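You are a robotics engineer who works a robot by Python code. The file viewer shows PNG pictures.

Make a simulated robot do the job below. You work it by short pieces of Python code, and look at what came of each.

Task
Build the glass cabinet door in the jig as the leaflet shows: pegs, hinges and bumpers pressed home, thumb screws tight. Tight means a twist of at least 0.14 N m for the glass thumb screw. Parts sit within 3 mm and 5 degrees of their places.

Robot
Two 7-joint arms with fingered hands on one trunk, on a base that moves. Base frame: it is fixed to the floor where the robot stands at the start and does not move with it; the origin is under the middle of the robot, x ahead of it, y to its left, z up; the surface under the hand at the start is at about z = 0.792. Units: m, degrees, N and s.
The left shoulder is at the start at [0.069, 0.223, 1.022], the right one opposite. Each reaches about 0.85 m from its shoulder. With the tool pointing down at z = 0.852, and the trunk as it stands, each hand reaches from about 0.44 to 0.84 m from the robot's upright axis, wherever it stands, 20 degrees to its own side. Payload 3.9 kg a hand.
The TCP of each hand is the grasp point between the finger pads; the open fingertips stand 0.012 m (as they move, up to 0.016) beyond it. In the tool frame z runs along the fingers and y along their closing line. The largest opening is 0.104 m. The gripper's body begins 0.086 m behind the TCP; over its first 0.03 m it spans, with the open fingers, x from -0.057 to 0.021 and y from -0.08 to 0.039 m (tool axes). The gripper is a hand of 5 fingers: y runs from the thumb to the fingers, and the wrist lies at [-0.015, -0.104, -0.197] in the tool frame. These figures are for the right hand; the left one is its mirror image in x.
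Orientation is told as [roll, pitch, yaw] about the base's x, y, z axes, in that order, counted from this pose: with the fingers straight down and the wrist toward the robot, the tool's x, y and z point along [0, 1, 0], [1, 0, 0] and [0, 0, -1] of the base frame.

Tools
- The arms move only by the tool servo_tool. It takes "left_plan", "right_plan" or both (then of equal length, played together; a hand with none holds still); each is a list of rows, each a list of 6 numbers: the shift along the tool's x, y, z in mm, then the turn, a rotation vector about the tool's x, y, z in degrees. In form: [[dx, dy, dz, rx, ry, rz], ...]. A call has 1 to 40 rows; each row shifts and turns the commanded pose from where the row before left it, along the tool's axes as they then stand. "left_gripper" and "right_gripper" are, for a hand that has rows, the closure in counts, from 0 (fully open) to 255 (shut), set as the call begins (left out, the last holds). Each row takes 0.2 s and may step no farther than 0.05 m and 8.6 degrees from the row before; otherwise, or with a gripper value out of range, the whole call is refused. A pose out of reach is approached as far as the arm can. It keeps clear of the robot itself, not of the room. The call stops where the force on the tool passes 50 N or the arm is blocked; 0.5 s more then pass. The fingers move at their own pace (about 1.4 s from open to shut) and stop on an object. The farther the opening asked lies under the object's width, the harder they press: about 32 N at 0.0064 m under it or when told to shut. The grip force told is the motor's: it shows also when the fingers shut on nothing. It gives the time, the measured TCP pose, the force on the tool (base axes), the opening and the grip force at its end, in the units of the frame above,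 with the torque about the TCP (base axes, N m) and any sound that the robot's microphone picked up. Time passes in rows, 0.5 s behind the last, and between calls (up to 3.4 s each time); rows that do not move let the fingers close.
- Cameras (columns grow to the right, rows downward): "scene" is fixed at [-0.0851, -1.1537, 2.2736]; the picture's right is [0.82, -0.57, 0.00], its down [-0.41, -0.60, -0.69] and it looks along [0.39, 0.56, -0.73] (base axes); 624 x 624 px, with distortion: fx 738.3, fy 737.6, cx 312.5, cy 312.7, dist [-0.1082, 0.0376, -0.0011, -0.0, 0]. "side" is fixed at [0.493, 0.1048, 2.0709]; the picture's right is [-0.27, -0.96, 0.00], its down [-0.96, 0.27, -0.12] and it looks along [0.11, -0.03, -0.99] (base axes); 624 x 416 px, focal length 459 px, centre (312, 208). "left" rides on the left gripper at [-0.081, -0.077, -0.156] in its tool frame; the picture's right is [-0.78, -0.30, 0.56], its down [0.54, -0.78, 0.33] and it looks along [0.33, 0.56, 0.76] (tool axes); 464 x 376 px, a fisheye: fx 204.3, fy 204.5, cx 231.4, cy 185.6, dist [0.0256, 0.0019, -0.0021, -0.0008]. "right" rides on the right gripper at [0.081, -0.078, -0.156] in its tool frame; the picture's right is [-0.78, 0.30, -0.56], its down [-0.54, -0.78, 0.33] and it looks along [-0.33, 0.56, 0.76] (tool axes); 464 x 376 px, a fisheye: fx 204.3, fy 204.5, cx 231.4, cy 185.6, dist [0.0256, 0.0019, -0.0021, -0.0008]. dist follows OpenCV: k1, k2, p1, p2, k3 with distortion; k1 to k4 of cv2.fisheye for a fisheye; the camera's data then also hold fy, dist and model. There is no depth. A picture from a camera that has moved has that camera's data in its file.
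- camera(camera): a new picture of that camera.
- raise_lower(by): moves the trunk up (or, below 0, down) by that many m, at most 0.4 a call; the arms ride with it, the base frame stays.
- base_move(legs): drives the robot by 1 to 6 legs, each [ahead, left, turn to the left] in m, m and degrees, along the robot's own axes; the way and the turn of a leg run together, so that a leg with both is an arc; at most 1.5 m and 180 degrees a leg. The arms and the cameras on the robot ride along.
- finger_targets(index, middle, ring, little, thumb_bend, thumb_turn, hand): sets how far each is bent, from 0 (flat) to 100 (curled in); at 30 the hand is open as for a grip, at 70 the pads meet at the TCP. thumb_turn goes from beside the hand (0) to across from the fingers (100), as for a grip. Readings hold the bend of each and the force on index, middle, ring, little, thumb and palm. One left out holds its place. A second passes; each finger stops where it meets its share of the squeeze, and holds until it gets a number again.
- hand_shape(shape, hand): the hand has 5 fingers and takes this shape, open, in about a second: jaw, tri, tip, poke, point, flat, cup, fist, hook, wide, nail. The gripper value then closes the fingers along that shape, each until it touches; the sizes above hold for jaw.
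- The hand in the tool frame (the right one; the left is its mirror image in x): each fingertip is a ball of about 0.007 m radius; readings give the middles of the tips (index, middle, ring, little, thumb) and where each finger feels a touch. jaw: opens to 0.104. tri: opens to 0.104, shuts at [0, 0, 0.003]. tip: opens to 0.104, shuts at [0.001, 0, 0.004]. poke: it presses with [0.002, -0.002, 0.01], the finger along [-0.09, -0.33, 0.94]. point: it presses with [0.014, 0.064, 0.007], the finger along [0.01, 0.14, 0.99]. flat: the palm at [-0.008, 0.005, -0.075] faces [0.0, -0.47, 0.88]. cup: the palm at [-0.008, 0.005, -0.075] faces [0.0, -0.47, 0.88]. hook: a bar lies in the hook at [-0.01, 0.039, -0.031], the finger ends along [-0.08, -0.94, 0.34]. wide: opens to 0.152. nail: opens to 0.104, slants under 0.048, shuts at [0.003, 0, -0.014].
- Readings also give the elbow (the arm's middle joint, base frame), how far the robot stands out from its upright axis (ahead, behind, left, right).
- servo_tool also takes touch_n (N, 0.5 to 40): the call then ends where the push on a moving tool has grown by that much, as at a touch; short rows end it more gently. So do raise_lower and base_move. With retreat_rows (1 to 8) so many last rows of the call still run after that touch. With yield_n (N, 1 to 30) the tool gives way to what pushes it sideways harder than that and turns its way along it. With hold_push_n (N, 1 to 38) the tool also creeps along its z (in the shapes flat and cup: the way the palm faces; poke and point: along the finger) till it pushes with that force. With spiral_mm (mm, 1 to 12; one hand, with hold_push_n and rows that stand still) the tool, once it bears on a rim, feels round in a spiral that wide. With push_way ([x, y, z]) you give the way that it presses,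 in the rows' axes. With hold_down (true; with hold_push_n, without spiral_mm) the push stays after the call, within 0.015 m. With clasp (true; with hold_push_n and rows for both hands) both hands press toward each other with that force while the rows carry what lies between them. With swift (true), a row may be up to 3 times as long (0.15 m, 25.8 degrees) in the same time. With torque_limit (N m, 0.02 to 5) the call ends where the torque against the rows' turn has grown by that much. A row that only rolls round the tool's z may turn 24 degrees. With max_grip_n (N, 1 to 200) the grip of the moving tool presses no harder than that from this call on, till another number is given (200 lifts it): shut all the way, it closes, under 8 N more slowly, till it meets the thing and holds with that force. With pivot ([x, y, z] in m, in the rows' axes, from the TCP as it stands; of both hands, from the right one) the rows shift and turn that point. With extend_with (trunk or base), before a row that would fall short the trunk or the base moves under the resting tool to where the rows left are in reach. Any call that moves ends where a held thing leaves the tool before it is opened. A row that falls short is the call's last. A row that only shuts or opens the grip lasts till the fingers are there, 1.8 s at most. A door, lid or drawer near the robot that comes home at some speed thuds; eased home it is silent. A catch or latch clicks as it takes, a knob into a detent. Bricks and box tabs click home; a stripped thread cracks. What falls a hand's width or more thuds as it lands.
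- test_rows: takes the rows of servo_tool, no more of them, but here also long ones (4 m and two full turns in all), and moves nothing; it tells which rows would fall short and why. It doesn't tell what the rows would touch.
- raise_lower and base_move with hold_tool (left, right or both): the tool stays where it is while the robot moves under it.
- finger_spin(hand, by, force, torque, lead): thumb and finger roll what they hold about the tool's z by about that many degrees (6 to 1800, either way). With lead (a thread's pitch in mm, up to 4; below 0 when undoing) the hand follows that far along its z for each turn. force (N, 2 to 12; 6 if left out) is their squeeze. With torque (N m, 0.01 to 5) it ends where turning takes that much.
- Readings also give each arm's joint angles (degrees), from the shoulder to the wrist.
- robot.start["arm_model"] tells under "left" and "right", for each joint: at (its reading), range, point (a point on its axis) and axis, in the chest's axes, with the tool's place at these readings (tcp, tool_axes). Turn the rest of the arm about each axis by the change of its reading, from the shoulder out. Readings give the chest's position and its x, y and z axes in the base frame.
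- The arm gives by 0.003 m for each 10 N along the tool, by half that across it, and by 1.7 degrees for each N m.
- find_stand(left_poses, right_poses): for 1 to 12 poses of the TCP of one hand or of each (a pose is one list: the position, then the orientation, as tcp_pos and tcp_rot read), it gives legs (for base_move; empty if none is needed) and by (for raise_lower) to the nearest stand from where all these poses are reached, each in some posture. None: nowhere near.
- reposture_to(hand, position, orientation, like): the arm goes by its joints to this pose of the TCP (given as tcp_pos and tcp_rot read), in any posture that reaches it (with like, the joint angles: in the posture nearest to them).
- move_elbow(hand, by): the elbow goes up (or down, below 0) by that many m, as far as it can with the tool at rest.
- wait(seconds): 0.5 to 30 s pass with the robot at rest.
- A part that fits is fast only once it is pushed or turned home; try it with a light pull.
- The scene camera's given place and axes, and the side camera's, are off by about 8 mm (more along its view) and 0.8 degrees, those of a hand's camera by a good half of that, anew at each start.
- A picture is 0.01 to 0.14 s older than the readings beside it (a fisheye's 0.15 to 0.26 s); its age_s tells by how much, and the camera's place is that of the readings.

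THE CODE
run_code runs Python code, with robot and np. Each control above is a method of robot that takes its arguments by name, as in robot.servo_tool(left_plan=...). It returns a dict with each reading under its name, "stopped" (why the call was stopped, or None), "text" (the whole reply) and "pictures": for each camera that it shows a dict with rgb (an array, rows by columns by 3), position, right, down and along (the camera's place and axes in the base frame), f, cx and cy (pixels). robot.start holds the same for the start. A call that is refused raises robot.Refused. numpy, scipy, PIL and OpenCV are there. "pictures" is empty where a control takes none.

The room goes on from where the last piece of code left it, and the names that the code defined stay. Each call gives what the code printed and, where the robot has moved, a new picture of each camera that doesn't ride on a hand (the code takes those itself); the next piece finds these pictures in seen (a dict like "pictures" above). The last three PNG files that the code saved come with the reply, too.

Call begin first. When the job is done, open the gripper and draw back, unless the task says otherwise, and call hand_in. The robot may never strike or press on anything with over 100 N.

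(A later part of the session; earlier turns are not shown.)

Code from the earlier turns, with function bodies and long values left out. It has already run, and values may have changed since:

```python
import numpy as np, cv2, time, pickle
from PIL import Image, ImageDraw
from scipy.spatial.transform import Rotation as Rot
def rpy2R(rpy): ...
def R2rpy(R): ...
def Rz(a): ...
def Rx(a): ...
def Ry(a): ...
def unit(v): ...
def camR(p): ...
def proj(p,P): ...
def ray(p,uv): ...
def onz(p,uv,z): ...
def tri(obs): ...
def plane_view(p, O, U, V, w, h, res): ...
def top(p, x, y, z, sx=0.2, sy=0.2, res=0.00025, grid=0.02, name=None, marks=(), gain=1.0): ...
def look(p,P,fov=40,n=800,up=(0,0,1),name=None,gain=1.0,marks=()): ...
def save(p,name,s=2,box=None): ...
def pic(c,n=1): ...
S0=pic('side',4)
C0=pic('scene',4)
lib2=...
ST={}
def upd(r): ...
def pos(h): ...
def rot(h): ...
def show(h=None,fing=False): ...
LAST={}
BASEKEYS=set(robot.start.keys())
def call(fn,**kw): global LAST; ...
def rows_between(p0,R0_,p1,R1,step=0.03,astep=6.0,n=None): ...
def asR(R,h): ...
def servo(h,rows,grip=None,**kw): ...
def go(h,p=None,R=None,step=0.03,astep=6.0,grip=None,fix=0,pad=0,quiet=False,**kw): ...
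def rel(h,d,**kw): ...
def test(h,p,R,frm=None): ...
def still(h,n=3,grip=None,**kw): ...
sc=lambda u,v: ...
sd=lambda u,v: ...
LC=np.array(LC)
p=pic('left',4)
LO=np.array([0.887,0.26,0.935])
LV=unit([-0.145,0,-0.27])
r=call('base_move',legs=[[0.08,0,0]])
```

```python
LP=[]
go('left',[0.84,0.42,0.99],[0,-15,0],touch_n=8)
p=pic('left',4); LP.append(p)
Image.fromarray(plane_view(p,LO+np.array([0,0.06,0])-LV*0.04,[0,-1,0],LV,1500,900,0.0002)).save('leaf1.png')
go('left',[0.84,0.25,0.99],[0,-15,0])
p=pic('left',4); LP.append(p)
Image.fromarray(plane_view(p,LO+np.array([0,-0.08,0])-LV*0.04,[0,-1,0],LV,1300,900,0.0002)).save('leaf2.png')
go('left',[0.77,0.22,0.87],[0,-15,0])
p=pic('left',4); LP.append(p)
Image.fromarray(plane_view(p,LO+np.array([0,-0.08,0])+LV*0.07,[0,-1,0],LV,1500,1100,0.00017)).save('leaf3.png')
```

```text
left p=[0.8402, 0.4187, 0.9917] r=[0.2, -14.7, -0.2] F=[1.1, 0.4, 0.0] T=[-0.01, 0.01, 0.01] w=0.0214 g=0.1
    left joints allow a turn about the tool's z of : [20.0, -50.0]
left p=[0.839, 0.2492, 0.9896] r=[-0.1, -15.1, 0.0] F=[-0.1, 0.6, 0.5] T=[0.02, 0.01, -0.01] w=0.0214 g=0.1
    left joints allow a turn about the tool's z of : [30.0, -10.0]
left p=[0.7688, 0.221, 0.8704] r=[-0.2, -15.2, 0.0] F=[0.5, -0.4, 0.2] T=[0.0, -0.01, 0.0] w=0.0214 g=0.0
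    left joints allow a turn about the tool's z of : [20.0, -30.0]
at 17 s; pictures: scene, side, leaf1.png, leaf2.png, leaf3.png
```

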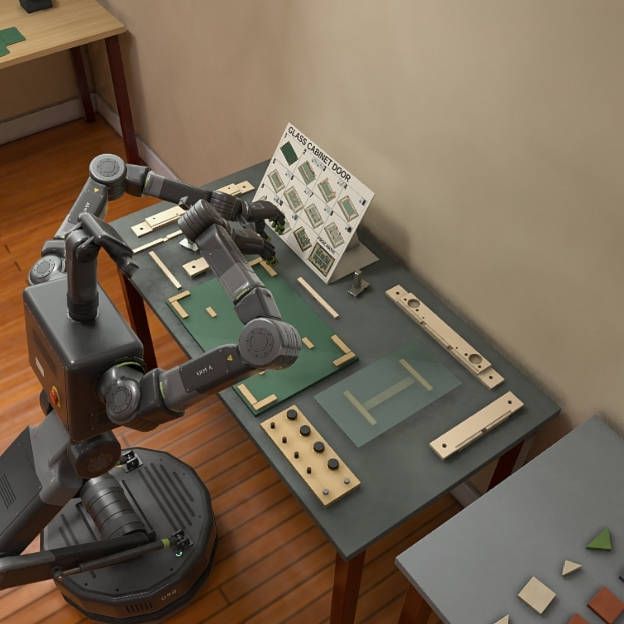

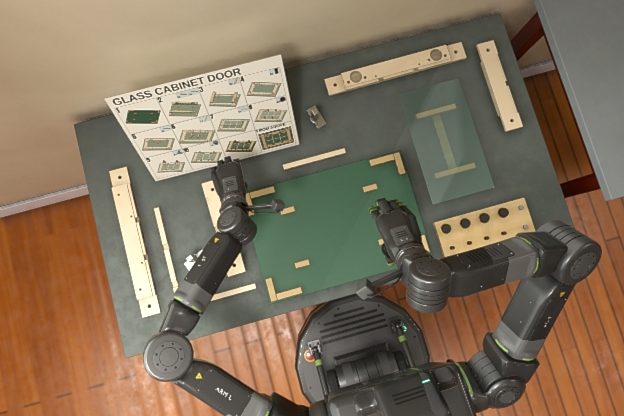

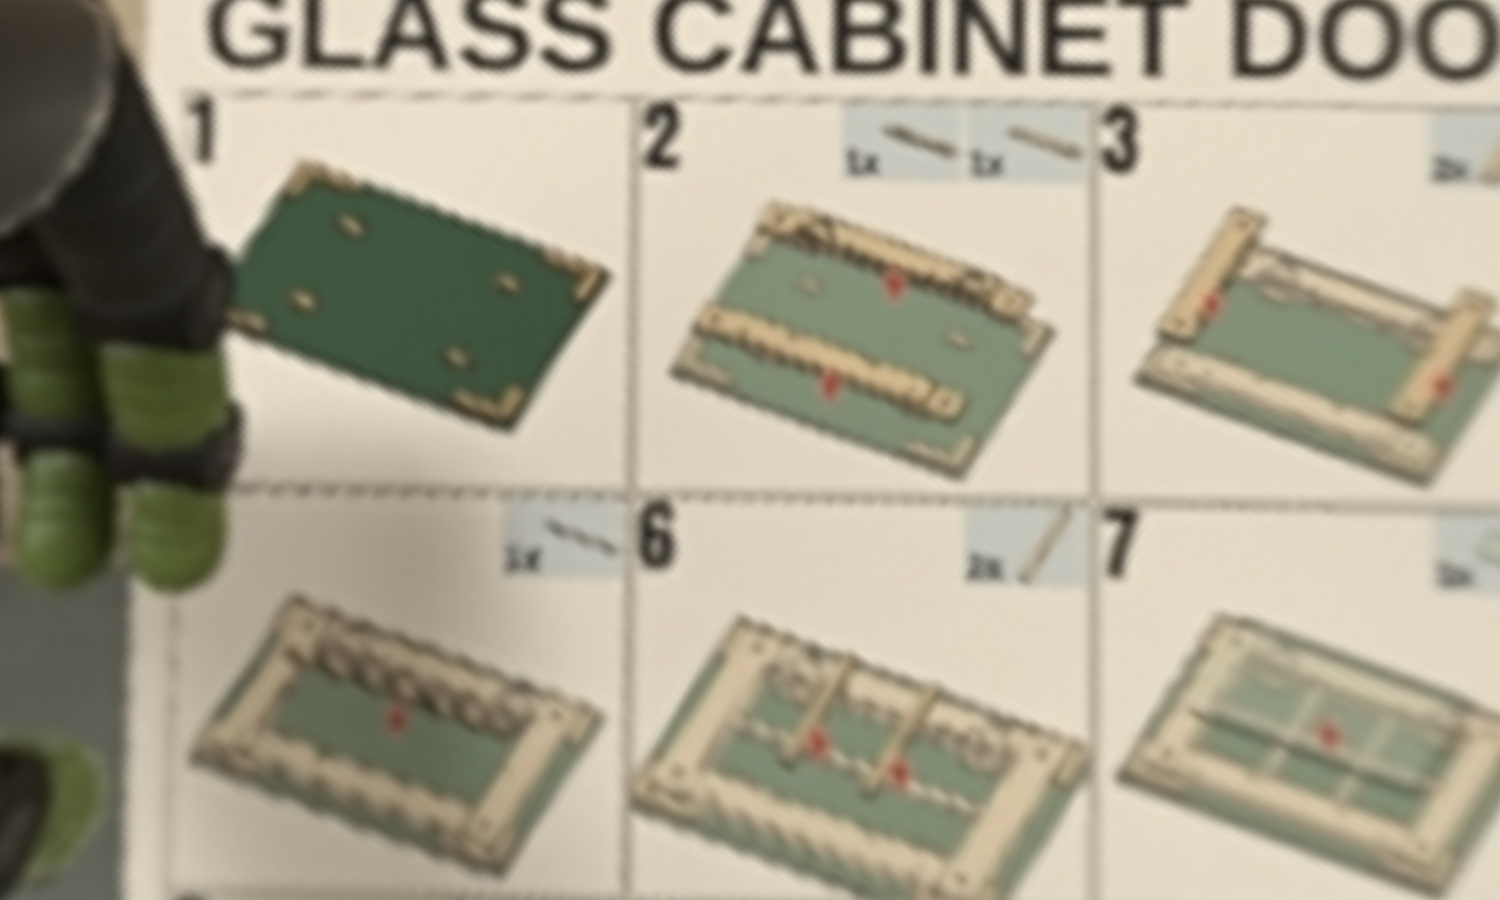

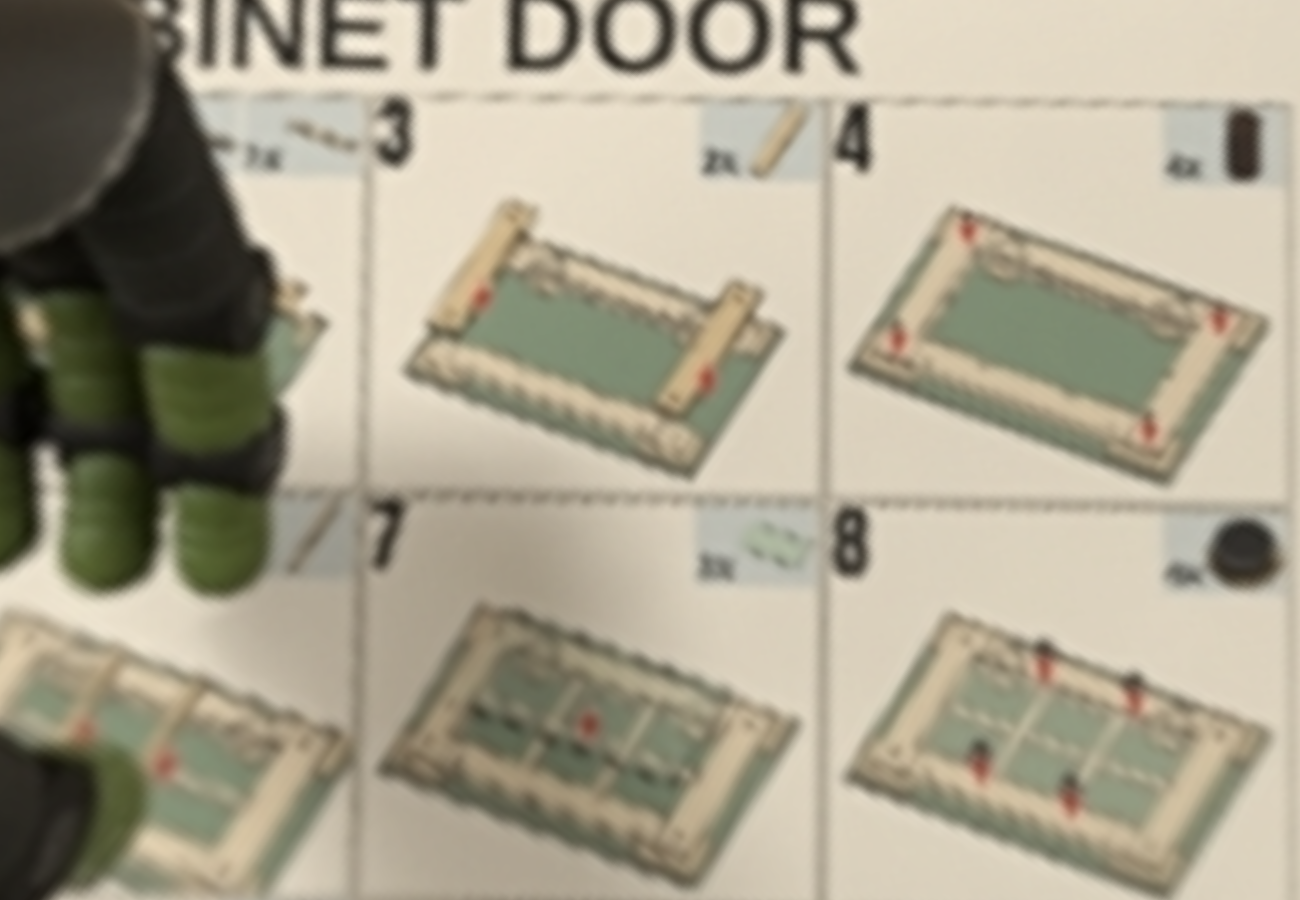

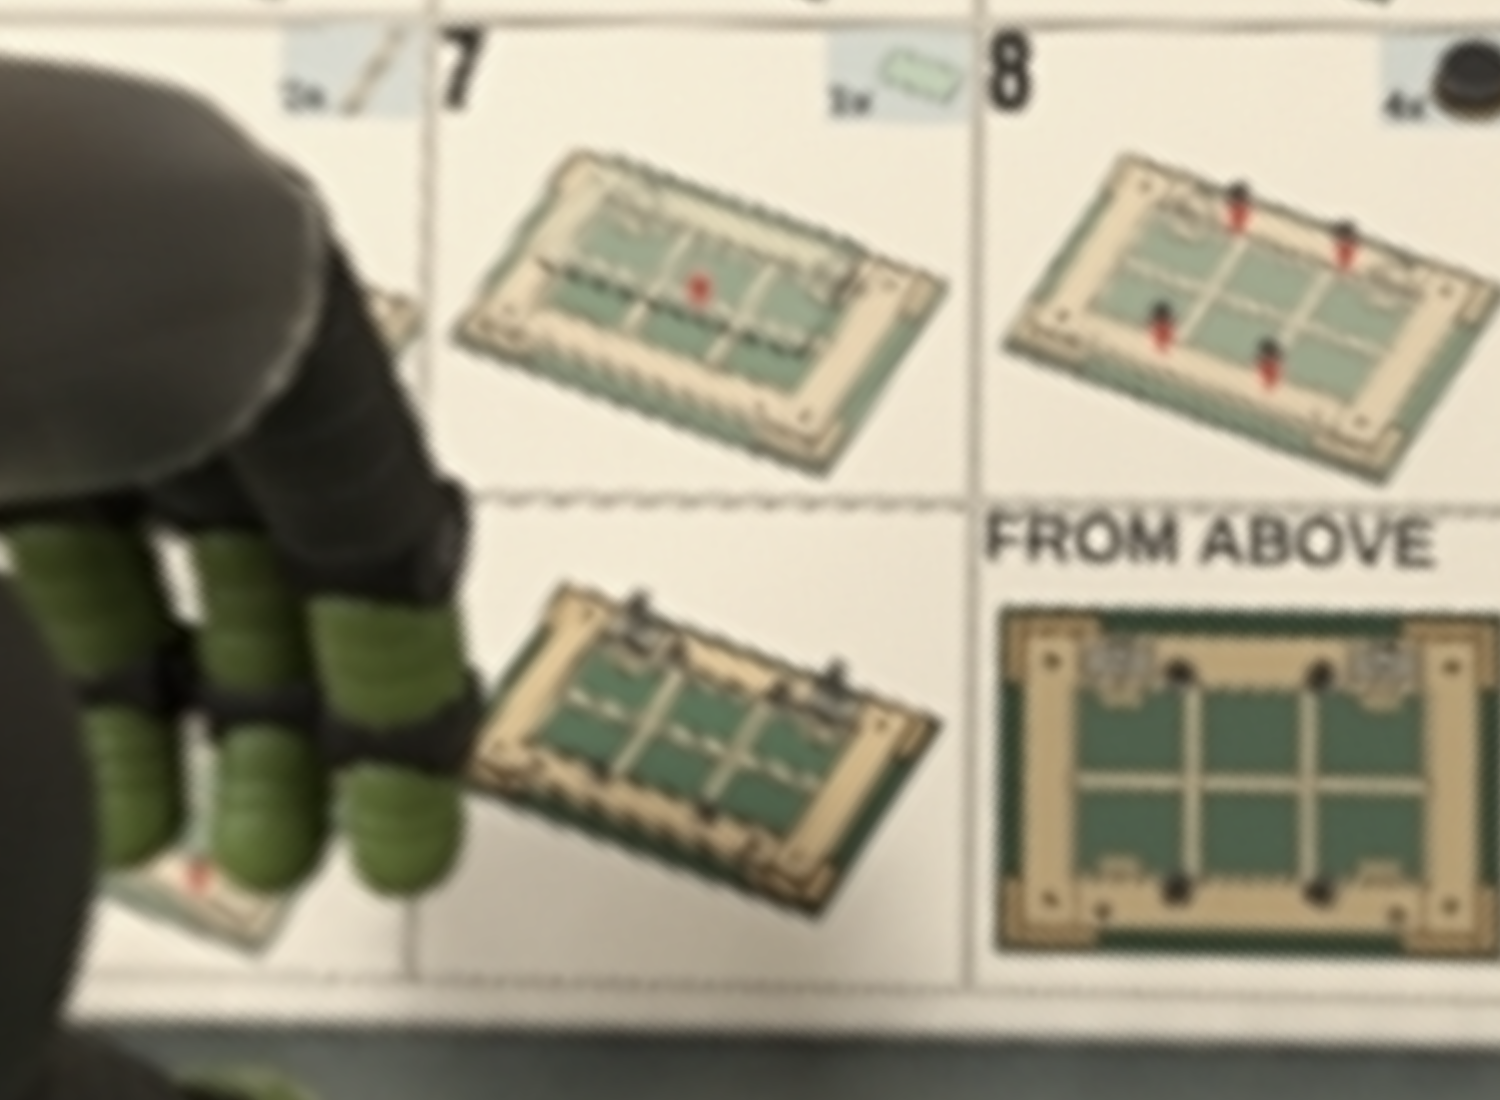

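```python
go('left',[0.775,0.17,0.86],[0,-10,0])
p=pic('left',6); LP.append(p)
Image.fromarray(plane_view(p,LO+np.array([0,-0.12,0])+LV*0.10,[0,-1,0],LV,1500,900,0.00013)).save('leaf1.png')
go('left',[0.76,0.30,0.90],[0,-10,0])
go('left',[0.775,0.46,0.88],[0,-10,0])
p=pic('left',6); LP.append(p)
Image.fromarray(plane_view(p,LO+np.array([0,0.09,0])+LV*0.10,[0,-1,0],LV,1500,900,0.00013)).save('leaf2.png')
save(p,'l',2)
```

```text
left p=[0.7762, 0.1698, 0.8593] r=[0.0, -9.8, 0.3] F=[0.2, 0.1, 0.0] T=[0.0, -0.02, 0.01] w=0.0214 g=0.1
    left joints allow a turn about the tool's z of : [60.0, 0.0]
left p=[0.7616, 0.2997, 0.9016] r=[0.3, -10.1, -0.3] F=[-1.0, 0.1, -0.1] T=[-0.01, 0.0, -0.04] w=0.0214 g=0.0
    left joints allow a turn about the tool's z of : [80.0, -60.0]
left p=[0.775, 0.4611, 0.8805] r=[0.1, -10.3, 0.2] F=[0.4, -0.1, 1.1] T=[0.02, 0.04, -0.04] w=0.0214 g=0.0
    left joints allow a turn about the tool's z of : [40.0, -90.0]
at 22 s; pictures: scene, side, leaf1.png, leaf2.png, l.png
```

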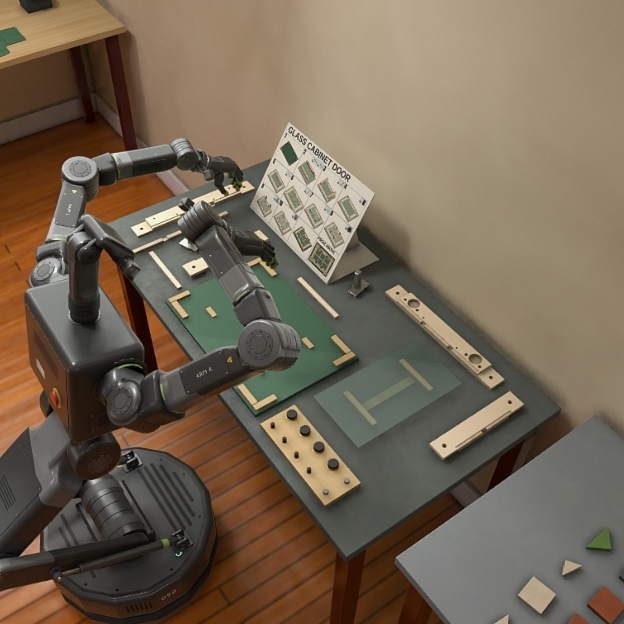

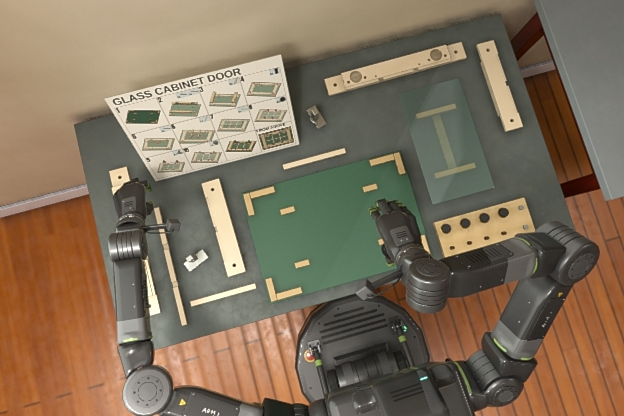

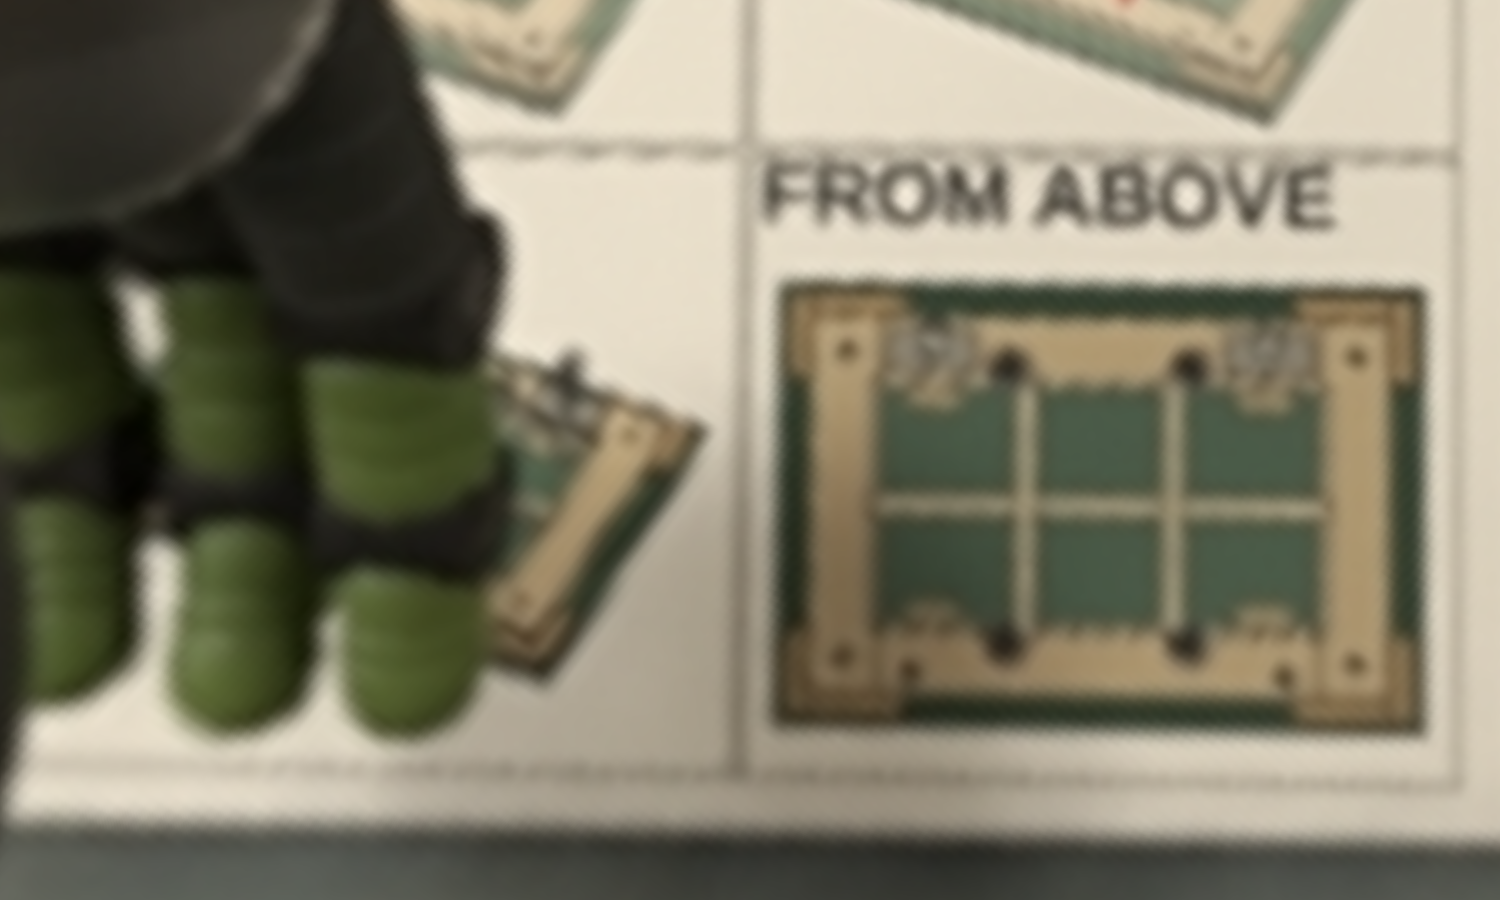

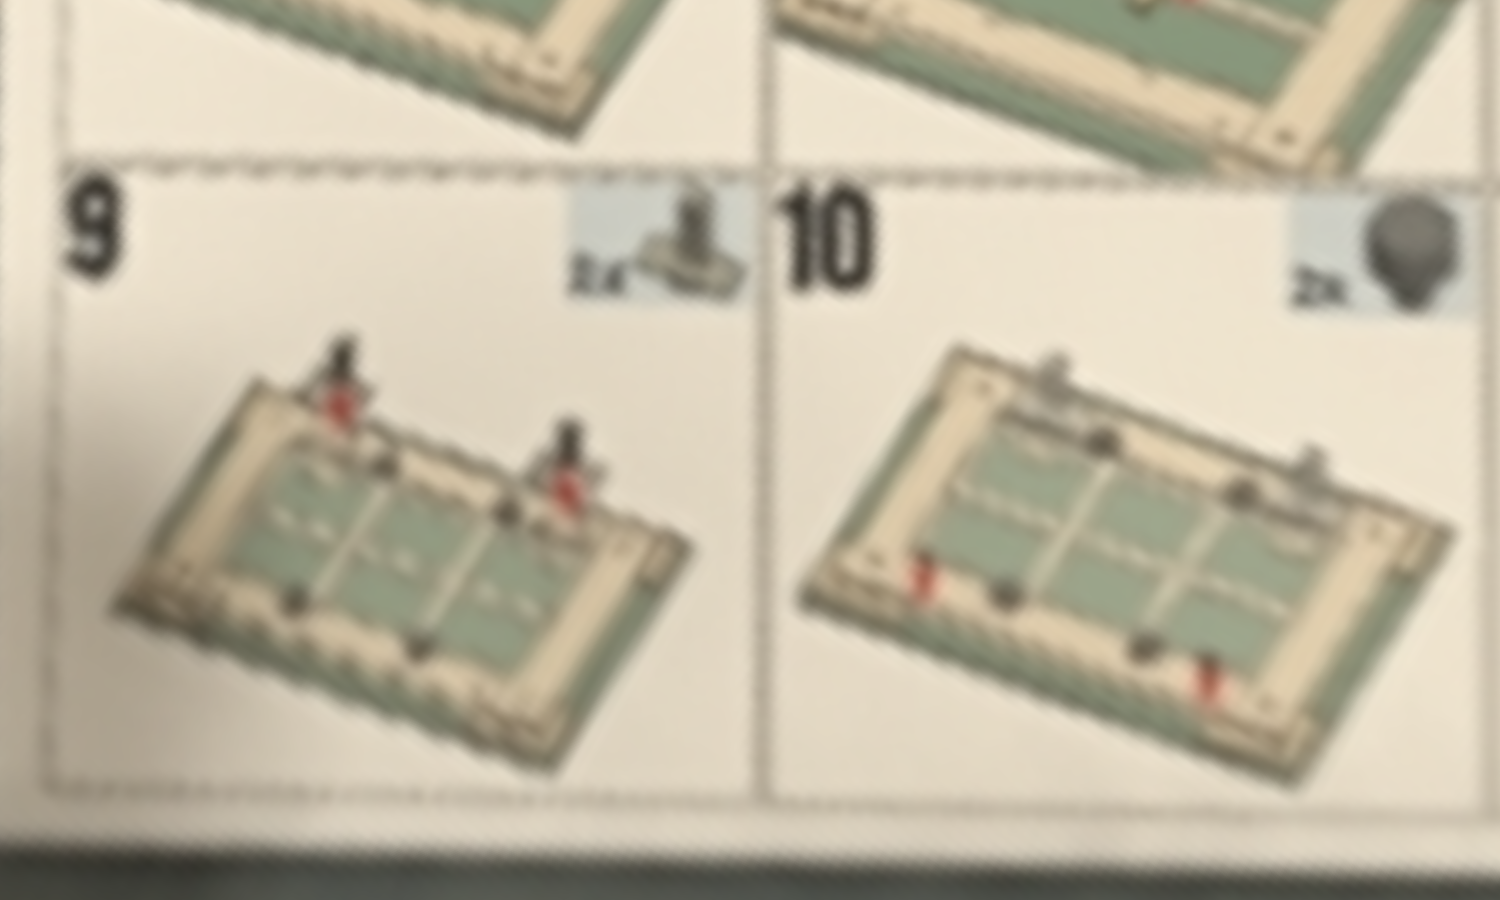

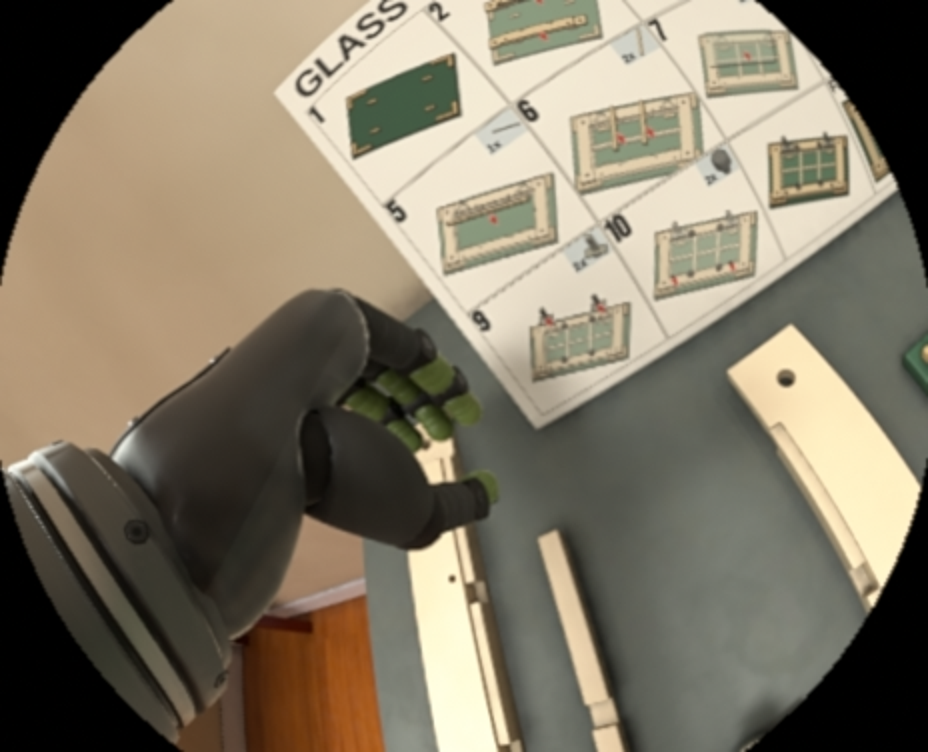

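```python
DL=[]
def snap(h,n=3):
    p=pic(h,n); p['tcp']=pos(h); p['R']=rot(h); p['h']=h; p['q']=ST[h+'_joint angles']; p['base']=ST['robot x, y, heading']; return p
poses=[([0.72,0.55,0.90],[0,0,0]),([0.62,0.52,0.89],[0,0,0]),([0.60,0.50,0.90],[0,0,-45]),([0.60,0.52,0.90],[0,0,-80]),([0.66,0.45,0.90],[0,-15,-30]),([0.66,0.45,0.91],[0,0,30]),([0.62,0.45,0.92],[0,0,70]),([0.60,0.40,0.92],[15,10,20]),([0.62,0.36,0.92],[-20,0,0])]
rel('left',[-0.02,0,0.04])
for P,r in poses:
    go('left',P,r); DL.append(snap('left'))
    p=DL[-1]; print('    cam in tool',p['R'].T@(p['position']-p['tcp']), (p['R'].T@camR(p)).T.ravel())
def sheet(ps,name,cols=3,s=1.0):
    ims=[p['rgb'] if isinstance(p,dict) else p for p in ps]
    while len(ims)%cols: ims.append(np.zeros_like(ims[0]))
    im=np.vstack([np.hstack(ims[i:i+cols]) for i in range(0,len(ims),cols)])
    save(im,name,s)
sheet(DL,'sheet')
```

```text
left p=[0.7537, 0.4608, 0.9185] r=[0.1, -10.2, 0.2] F=[-0.4, 0.5, -0.3] T=[-0.01, -0.02, 0.0] w=0.0214 g=0.0
    left joints allow a turn about the tool's z of : [50.0, -90.0]
left p=[0.7202, 0.5511, 0.9012] r=[-0.4, 0.2, -0.3] F=[0.2, -0.3, -0.6] T=[0.01, 0.0, 0.0] w=0.0214 g=0.0
    left joints allow a turn about the tool's z of : [20.0, -90.0]
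    cam in tool [-0.0821 -0.0766 -0.1547] [-0.7761 -0.2938  0.5581  0.5332 -0.7783  0.3316  0.3368  0.5548  0.7606]
left p=[0.6225, 0.5208, 0.8883] r=[0.1, -0.3, 0.5] F=[-0.2, 0.0, -0.3] T=[0.03, -0.03, -0.03] w=0.0214 g=0.1
    left joints allow a turn about the tool's z of : [80.0, -150.0]
    cam in tool [-0.0831 -0.0787 -0.1561] [-0.7768 -0.2957  0.5559  0.5334 -0.778   0.3318  0.3344  0.5543  0.7622]
left p=[0.5965, 0.498, 0.9015] r=[0.0, 0.0, -45.1] F=[-0.1, -1.1, -0.1] T=[-0.01, 0.0, 0.02] w=0.0214 g=0.0
    left joints allow a turn about the tool's z of : [60.0, -210.0]
    cam in tool [-0.082  -0.0762 -0.1534] [-0.7744 -0.2979  0.5581  0.5366 -0.7765  0.3302  0.3351  0.5553  0.7612]
left p=[0.6008, 0.5202, 0.8998] r=[-0.1, -0.2, -80.2] F=[0.6, 0.3, 0.5] T=[-0.01, -0.02, 0.03] w=0.0214 g=0.0
    left joints allow a turn about the tool's z of : [10.0, -240.0]
    cam in tool [-0.0813 -0.0755 -0.1559] [-0.7768 -0.2964  0.5556  0.5359 -0.7748  0.3356  0.331   0.5585  0.7607]
left p=[0.6604, 0.45, 0.8984] r=[0.1, -14.8, -30.0] F=[-1.2, -0.5, -0.1] T=[0.01, 0.0, -0.04] w=0.0214 g=0.1
    left joints allow a turn about the tool's z of : [80.0, -200.0]
    cam in tool [-0.0812 -0.0775 -0.1561] [-0.7768 -0.2954  0.556   0.5344 -0.7763  0.3344  0.3327  0.5569  0.761 ]
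left p=[0.662, 0.45, 0.9102] r=[0.1, 0.0, 29.9] F=[0.1, -0.6, -0.3] T=[-0.03, -0.01, 0.01] w=0.0214 g=0.1
    left joints allow a turn about the tool's z of : [120.0, -100.0]
    cam in tool [-0.0817 -0.0784 -0.1555] [-0.7751 -0.2965  0.558   0.5355 -0.7769  0.3312  0.3352  0.5556  0.7609]
left p=[0.6171, 0.4507, 0.9192] r=[-0.1, -0.1, 70.3] F=[-0.5, 0.8, 0.0] T=[0.05, -0.02, -0.02] w=0.0214 g=0.0
    left joints allow a turn about the tool's z of : [180.0, -80.0]
    cam in tool [-0.0818 -0.0768 -0.1554] [-0.7774 -0.2946  0.5558  0.5332 -0.7773  0.3337  0.3337  0.5558  0.7613]
left p=[0.6018, 0.3997, 0.922] r=[15.3, 10.1, 19.9] F=[-0.5, -0.2, -0.5] T=[0.01, 0.04, -0.02] w=0.0214 g=0.1
    left joints allow a turn about the tool's z of : [130.0, -80.0]
    cam in tool [-0.0809 -0.0774 -0.1551] [-0.7776 -0.2952  0.5552  0.5335 -0.7771  0.3338  0.333   0.5558  0.7617]
left p=[0.6195, 0.3598, 0.9197] r=[-20.2, -0.4, 0.0] F=[-0.1, 0.6, -0.9] T=[-0.01, -0.01, 0.0] w=0.0214 g=0.0
    left joints allow a turn about the tool's z of : [120.0, -150.0]
    cam in tool [-0.0804 -0.0774 -0.1556] [-0.7754 -0.2977  0.5568  0.5364 -0.776   0.332   0.3332  0.5561  0.7614]
at 40 s; pictures: scene, side, sheet.png
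```

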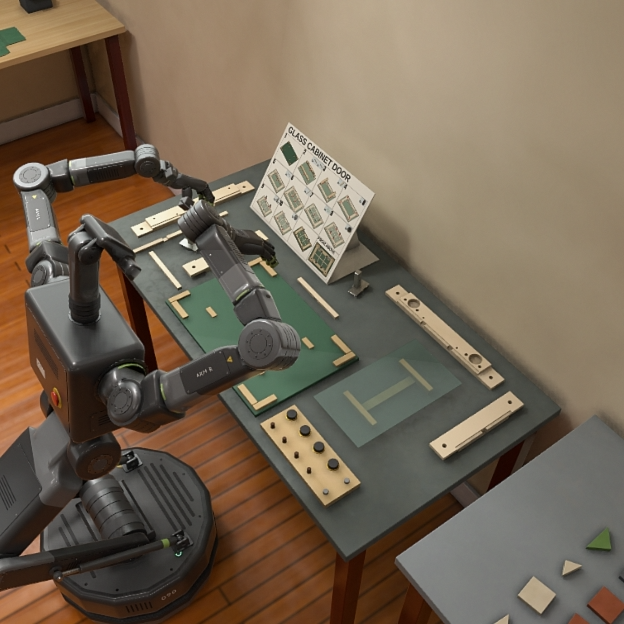

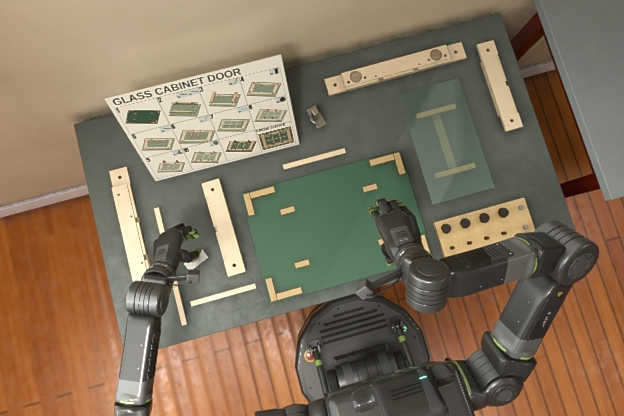

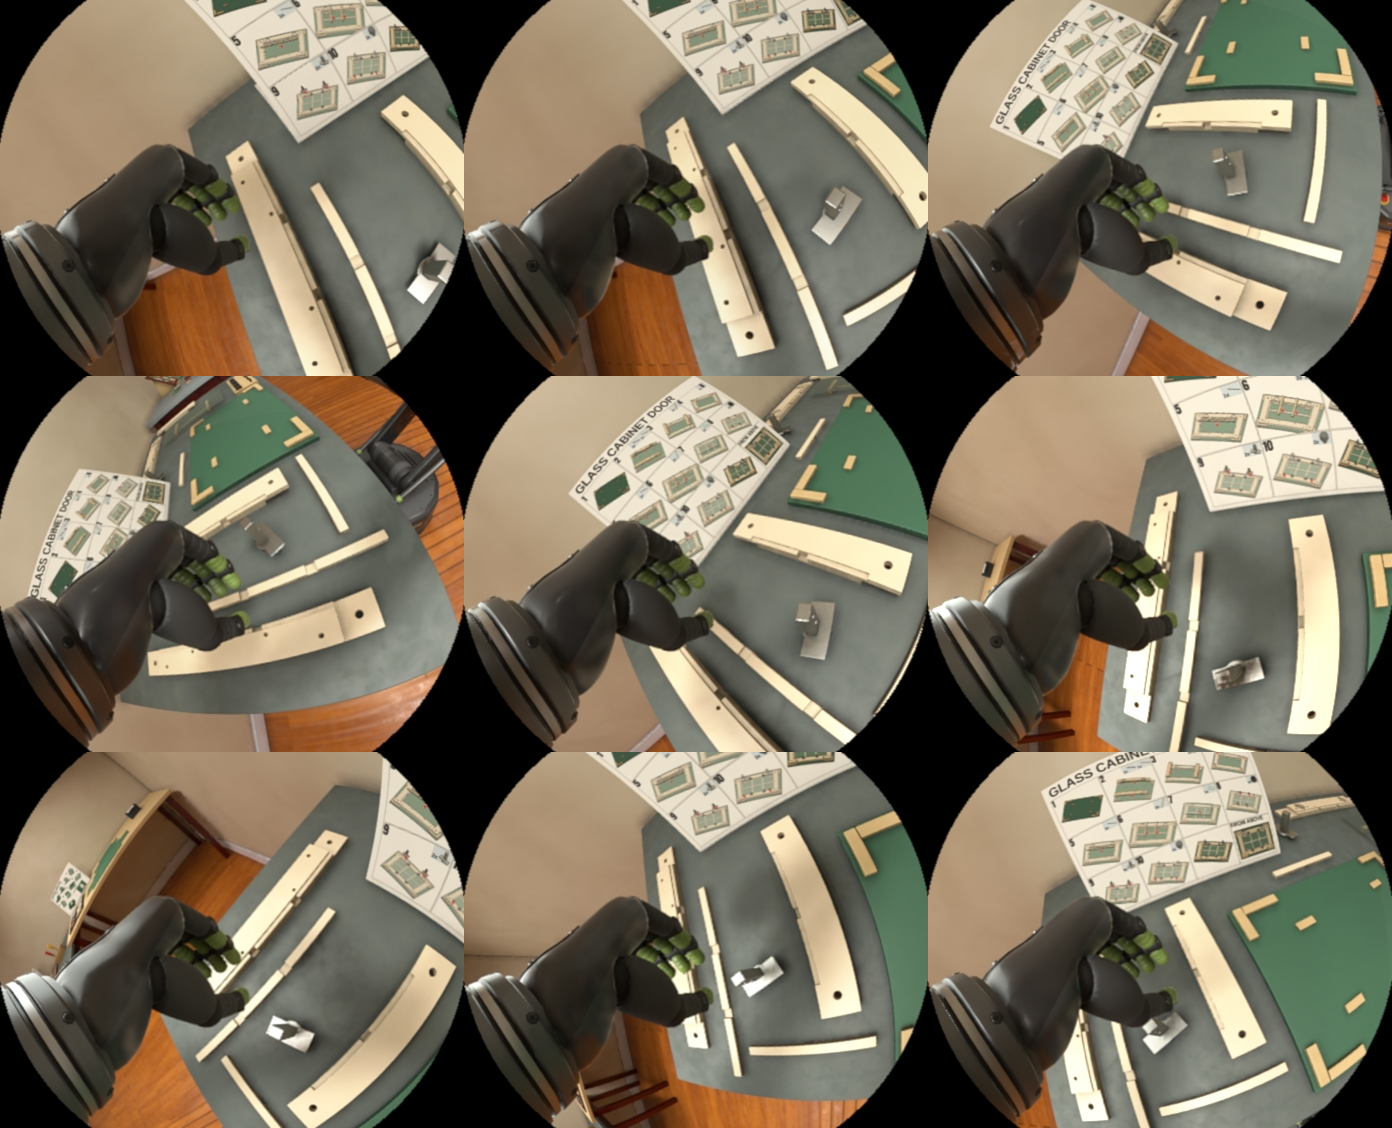

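```python
r=robot.camera(camera='left'); print([k for k in r.keys()]); print(r['text'])
for i in range(3):
    still('left',1); p=pic('left'); print(pos('left'),ST['left_tcp_rot'],p['position'],p['along'],ST['left_joint angles'],ST['chest position'])
for i in range(3):
    call('wait',seconds=0.5); p=pic('left'); print(pos('left'),ST['left_tcp_rot'],p['position'],p['along'],ST['left_joint angles'],ST['chest position'])
for i in range(6):
    servo('left',[[0,0,1.0*(-1)**i,0,0,0]]); p=pic('left'); print(pos('left'),ST['left_tcp_rot'],p['position'],p['along'],ST['left_joint angles'],ST['chest position'])
```

```text
['stopped', 'text', 'taken', 'pictures']
taken
[0.6195 0.3595 0.9194] [-20.2, -0.4, 0.1] [0.5411 0.3378 1.0928] [ 0.561   0.0503 -0.8263] [-33.8, 104.4, 51.7, 101.0, 102.8, -51.3, 28.2] [0.1089, 0.0014, 1.0294]
[0.6193 0.3597 0.9192] [-20.2, -0.3, 0.1] [0.5411 0.3379 1.0926] [ 0.5603  0.0505 -0.8268] [-33.8, 104.4, 51.7, 101.0, 102.8, -51.4, 28.2] [0.1089, 0.0015, 1.0294]
[0.6182 0.3598 0.9203] [-20.4, -0.3, 0.0] [0.5402 0.3368 1.0933] [ 0.5588  0.0504 -0.8278] [-33.8, 104.4, 51.7, 101.1, 102.7, -51.4, 28.4] [0.1089, 0.0015, 1.0294]
[0.6182 0.3597 0.9204] [-20.2, -0.2, 0.0] [0.5402 0.3366 1.0934] [ 0.5589  0.0505 -0.8277] [-33.8, 104.4, 51.7, 101.1, 102.7, -51.4, 28.4] [0.1089, 0.0015, 1.0294]
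[0.6182 0.3597 0.9204] [-20.2, -0.2, 0.0] [0.5402 0.3366 1.0934] [ 0.5589  0.0505 -0.8277] [-33.8, 104.4, 51.7, 101.1, 102.7, -51.4, 28.4] [0.1089, 0.0015, 1.0294]
[0.6182 0.3597 0.9204] [-20.2, -0.2, 0.0] [0.5402 0.3366 1.0933] [ 0.5588  0.0505 -0.8278] [-33.8, 104.4, 51.7, 101.1, 102.7, -51.4, 28.4] [0.1089, 0.0015, 1.0294]
[0.6194 0.3591 0.9192] [-20.2, -0.2, 0.0] [0.5412 0.3357 1.092 ] [ 0.5587  0.0505 -0.8278] [-33.9, 104.5, 51.6, 101.1, 102.7, -51.2, 28.4] [0.1089, 0.0015, 1.0294]
[0.6179 0.3599 0.9183] [-20.2, -0.2, 0.0] [0.5398 0.3379 1.0916] [ 0.5594  0.0498 -0.8274] [-33.8, 104.4, 51.6, 101.1, 102.7, -51.3, 28.3] [0.1089, 0.0015, 1.0294]
[0.6178 0.3594 0.9181] [-20.2, -0.2, 0.0] [0.5397 0.3374 1.0913] [ 0.5597  0.0498 -0.8272] [-33.8, 104.4, 51.6, 101.2, 102.6, -51.3, 28.5] [0.1089, 0.0015, 1.0294]
[0.6182 0.3595 0.9184] [-20.2, -0.2, 0.0] [0.5401 0.3375 1.0917] [ 0.5595  0.0497 -0.8273] [-33.8, 104.5, 51.6, 101.1, 102.7, -51.3, 28.4] [0.1089, 0.0015, 1.0294]
[0.6193 0.3593 0.9199] [-20.2, -0.2, 0.0] [0.541  0.3355 1.0928] [ 0.5582  0.0496 -0.8282] [-33.8, 104.5, 51.6, 101.2, 102.6, -51.2, 28.6] [0.1089, 0.0015, 1.0294]
[0.6183 0.3604 0.9187] [-20.2, -0.2, 0.0] [0.5404 0.3377 1.0928] [ 0.5589  0.05   -0.8277] [-33.8, 104.4, 51.6, 101.0, 102.8, -51.3, 28.2] [0.1089, 0.0015, 1.0294]
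at 46 s; pictures: scene, side
```

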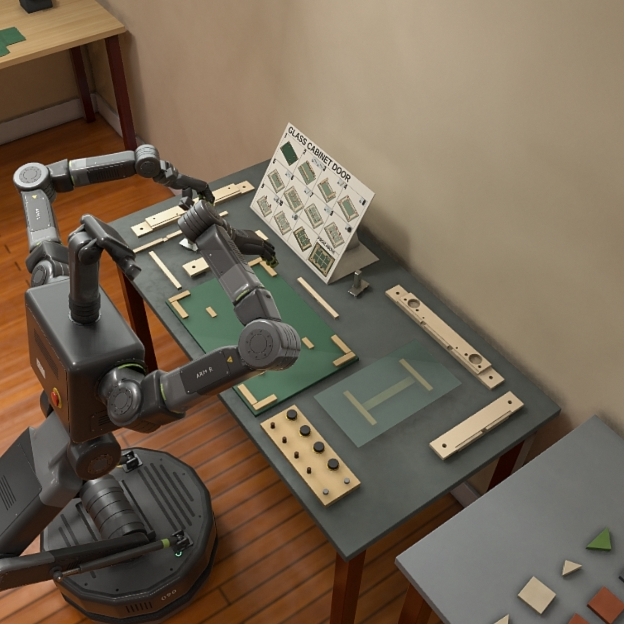

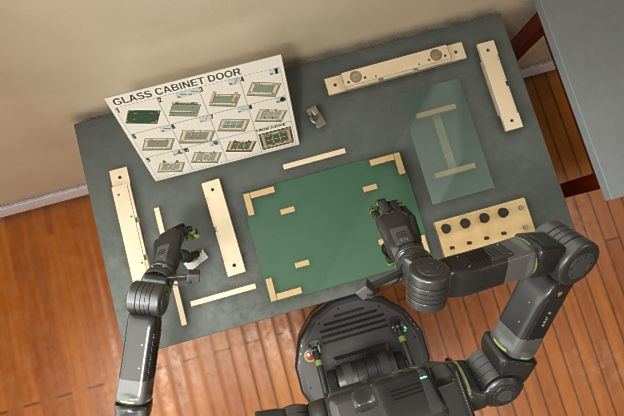

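```python
lib3=r'''
EST={}
def meas(h): return np.array(ST[h+'_tcp_pos'],float), rpy2R(ST[h+'_tcp_rot'])
def reset_est(h): p,R=meas(h); EST[h]=[p,R,1.0]
def pos(h): return EST[h][0].copy()
def rot(h): return EST[h][1].copy()
def fuse(h,moved=True):
    p,R=meas(h); e=EST[h]
    rv=Rot.from_matrix(R@e[1].T).as_rotvec()
    if np.linalg.norm(p-e[0])>0.004 or np.linalg.norm(rv)>np.radians(1.2):
        reset_est(h); return
    if not moved: return
    v=e[2]+0.08; k=v/(v+1)
    e[0]=e[0]+k*(p-e[0]); e[1]=Rot.from_rotvec(k*rv).as_matrix()@e[1]; e[2]=v*(1-k)
def call(fn,**kw):
    global LAST
    r=getattr(robot,fn)(**kw); LAST=r; upd(r)
    for h in ('left','right'):
        if fn=='servo_tool':
            rows=kw.get(h+'_plan')
            if rows is None: fuse(h,False); continue
            if r['stopped'] or any(k in kw for k in('hold_push_n','yield_n','pivot')): reset_est(h); continue
            e=EST[h]
            for w in rows:
                e[0]=e[0]+e[1]@np.array(w[:3])/1000; e[1]=e[1]@Rot.from_rotvec(np.radians(w[3:])).as_matrix()
            fuse(h,bool(np.abs(np.array(rows)).max()>0))
        elif fn in('hand_shape','finger_targets','wait'): fuse(h,False)
        else: reset_est(h)
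    return r
'''
open('lib3.py','w').write(lib3); exec(lib3)
BASEKEYS|={"left joints allow a turn about the tool's z of ","right joints allow a turn about the tool's z of "}
print([k for k in LAST if k not in BASEKEYS])
reset_est('left'); reset_est('right')
go('left',[0.52,0.45,1.02],[0,0,0])
DR=[]
go('right',[0.55,-0.15,1.0],[0,0,0],grip=200)
poses=[([0.62,-0.10,0.90],[0,0,0]),([0.72,-0.10,0.91],[0,-10,40]),([0.58,-0.25,0.91],[0,0,60]),([0.52,-0.40,0.90],[0,0,40]),([0.52,-0.42,0.89],[0,0,0]),([0.52,-0.36,0.90],[0,0,-45]),([0.62,-0.40,0.92],[0,-15,-20]),([0.75,-0.40,0.93],[0,-20,-30]),([0.82,-0.25,0.93],[0,-25,0])]
for P,r in poses:
    go('right',P,r); DR.append(snap('right'))
sheet(DR,'sheet')
```

```text
["left joints allow a turn about the tool's z of"]
left p=[0.5212, 0.4502, 1.0215] r=[-0.3, 0.3, 0.0] F=[0.1, -0.5, -0.7] T=[-0.02, 0.02, -0.03] w=0.0214 g=0.0
    left joints allow a turn about the tool's z of : [110.0, -150.0]
right p=[0.5482, -0.1514, 1.0007] r=[-0.1, 0.2, 0.0] F=[1.0, 0.4, -0.1] T=[0.01, -0.02, 0.0] w=0.0221 g=0.1
    right joints allow a turn about the tool's z of : [300.0, -50.0]
right p=[0.6216, -0.1004, 0.9005] r=[0.0, -0.2, -0.1] F=[0.6, 0.4, 0.8] T=[0.02, -0.01, 0.01] w=0.0221 g=0.1
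    right joints allow a turn about the tool's z of : [310.0, -50.0]
right p=[0.7192, -0.0999, 0.911] r=[0.2, -10.1, 39.9] F=[-0.7, -0.5, 0.2] T=[0.01, -0.03, -0.03] w=0.0221 g=0.2
    right joints allow a turn about the tool's z of : [160.0, 0.0]
right p=[0.6995, -0.1235, 0.9103] r=[-0.3, -8.7, 42.5] F=[-0.4, -0.8, 0.0] T=[-0.02, 0.0, 0.0] w=0.0221 g=0.0
    right hand out of reach, approached as far as the arm can : row 2 (row 2: joint 7 at its end (1 is at the shoulder); short by 0.027 m and 3.0 degrees)
    right joints allow a turn about the tool's z of : [180.0, 0.0]
right p=[0.689, -0.1373, 0.9093] r=[-0.3, -8.3, 42.3] F=[-0.5, 0.3, 0.1] T=[-0.03, -0.01, -0.04] w=0.0221 g=0.0
    right hand out of reach, approached as far as the arm can : row 1 (row 1: joint 7 at its end (1 is at the shoulder); short by 0.012 m and 0.0 degrees)
    right joints allow a turn about the tool's z of : [190.0, 0.0]
right p=[0.5226, -0.42, 0.8919] r=[0.3, 0.2, -0.1] F=[-0.4, 1.6, 0.5] T=[0.0, -0.02, 0.02] w=0.0221 g=0.0
    right joints allow a turn about the tool's z of : [330.0, -10.0]
right p=[0.5166, -0.3582, 0.9] r=[0.2, -0.2, -45.1] F=[0.0, 0.1, 0.0] T=[-0.02, -0.01, 0.01] w=0.0221 g=0.1
    right joints allow a turn about the tool's z of : [280.0, -60.0]
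right p=[0.6184, -0.4012, 0.9189] r=[-0.1, -15.3, -20.0] F=[-0.3, 0.5, 0.4] T=[0.04, 0.01, 0.01] w=0.0221 g=0.0
    right joints allow a turn about the tool's z of : [310.0, -30.0]
right p=[0.7499, -0.4001, 0.9273] r=[-0.1, -20.0, -30.1] F=[0.7, 0.1, 0.0] T=[0.01, 0.01, -0.01] w=0.0221 g=0.0
    right joints allow a turn about the tool's z of : [110.0, -40.0]
right p=[0.8204, -0.2496, 0.9286] r=[0.0, -24.8, 0.1] F=[-0.3, 0.5, 0.0] T=[-0.01, -0.02, 0.02] w=0.0221 g=0.0
    right joints allow a turn about the tool's z of : [110.0, -20.0]
at 66 s; pictures: scene, side, sheet.png
```

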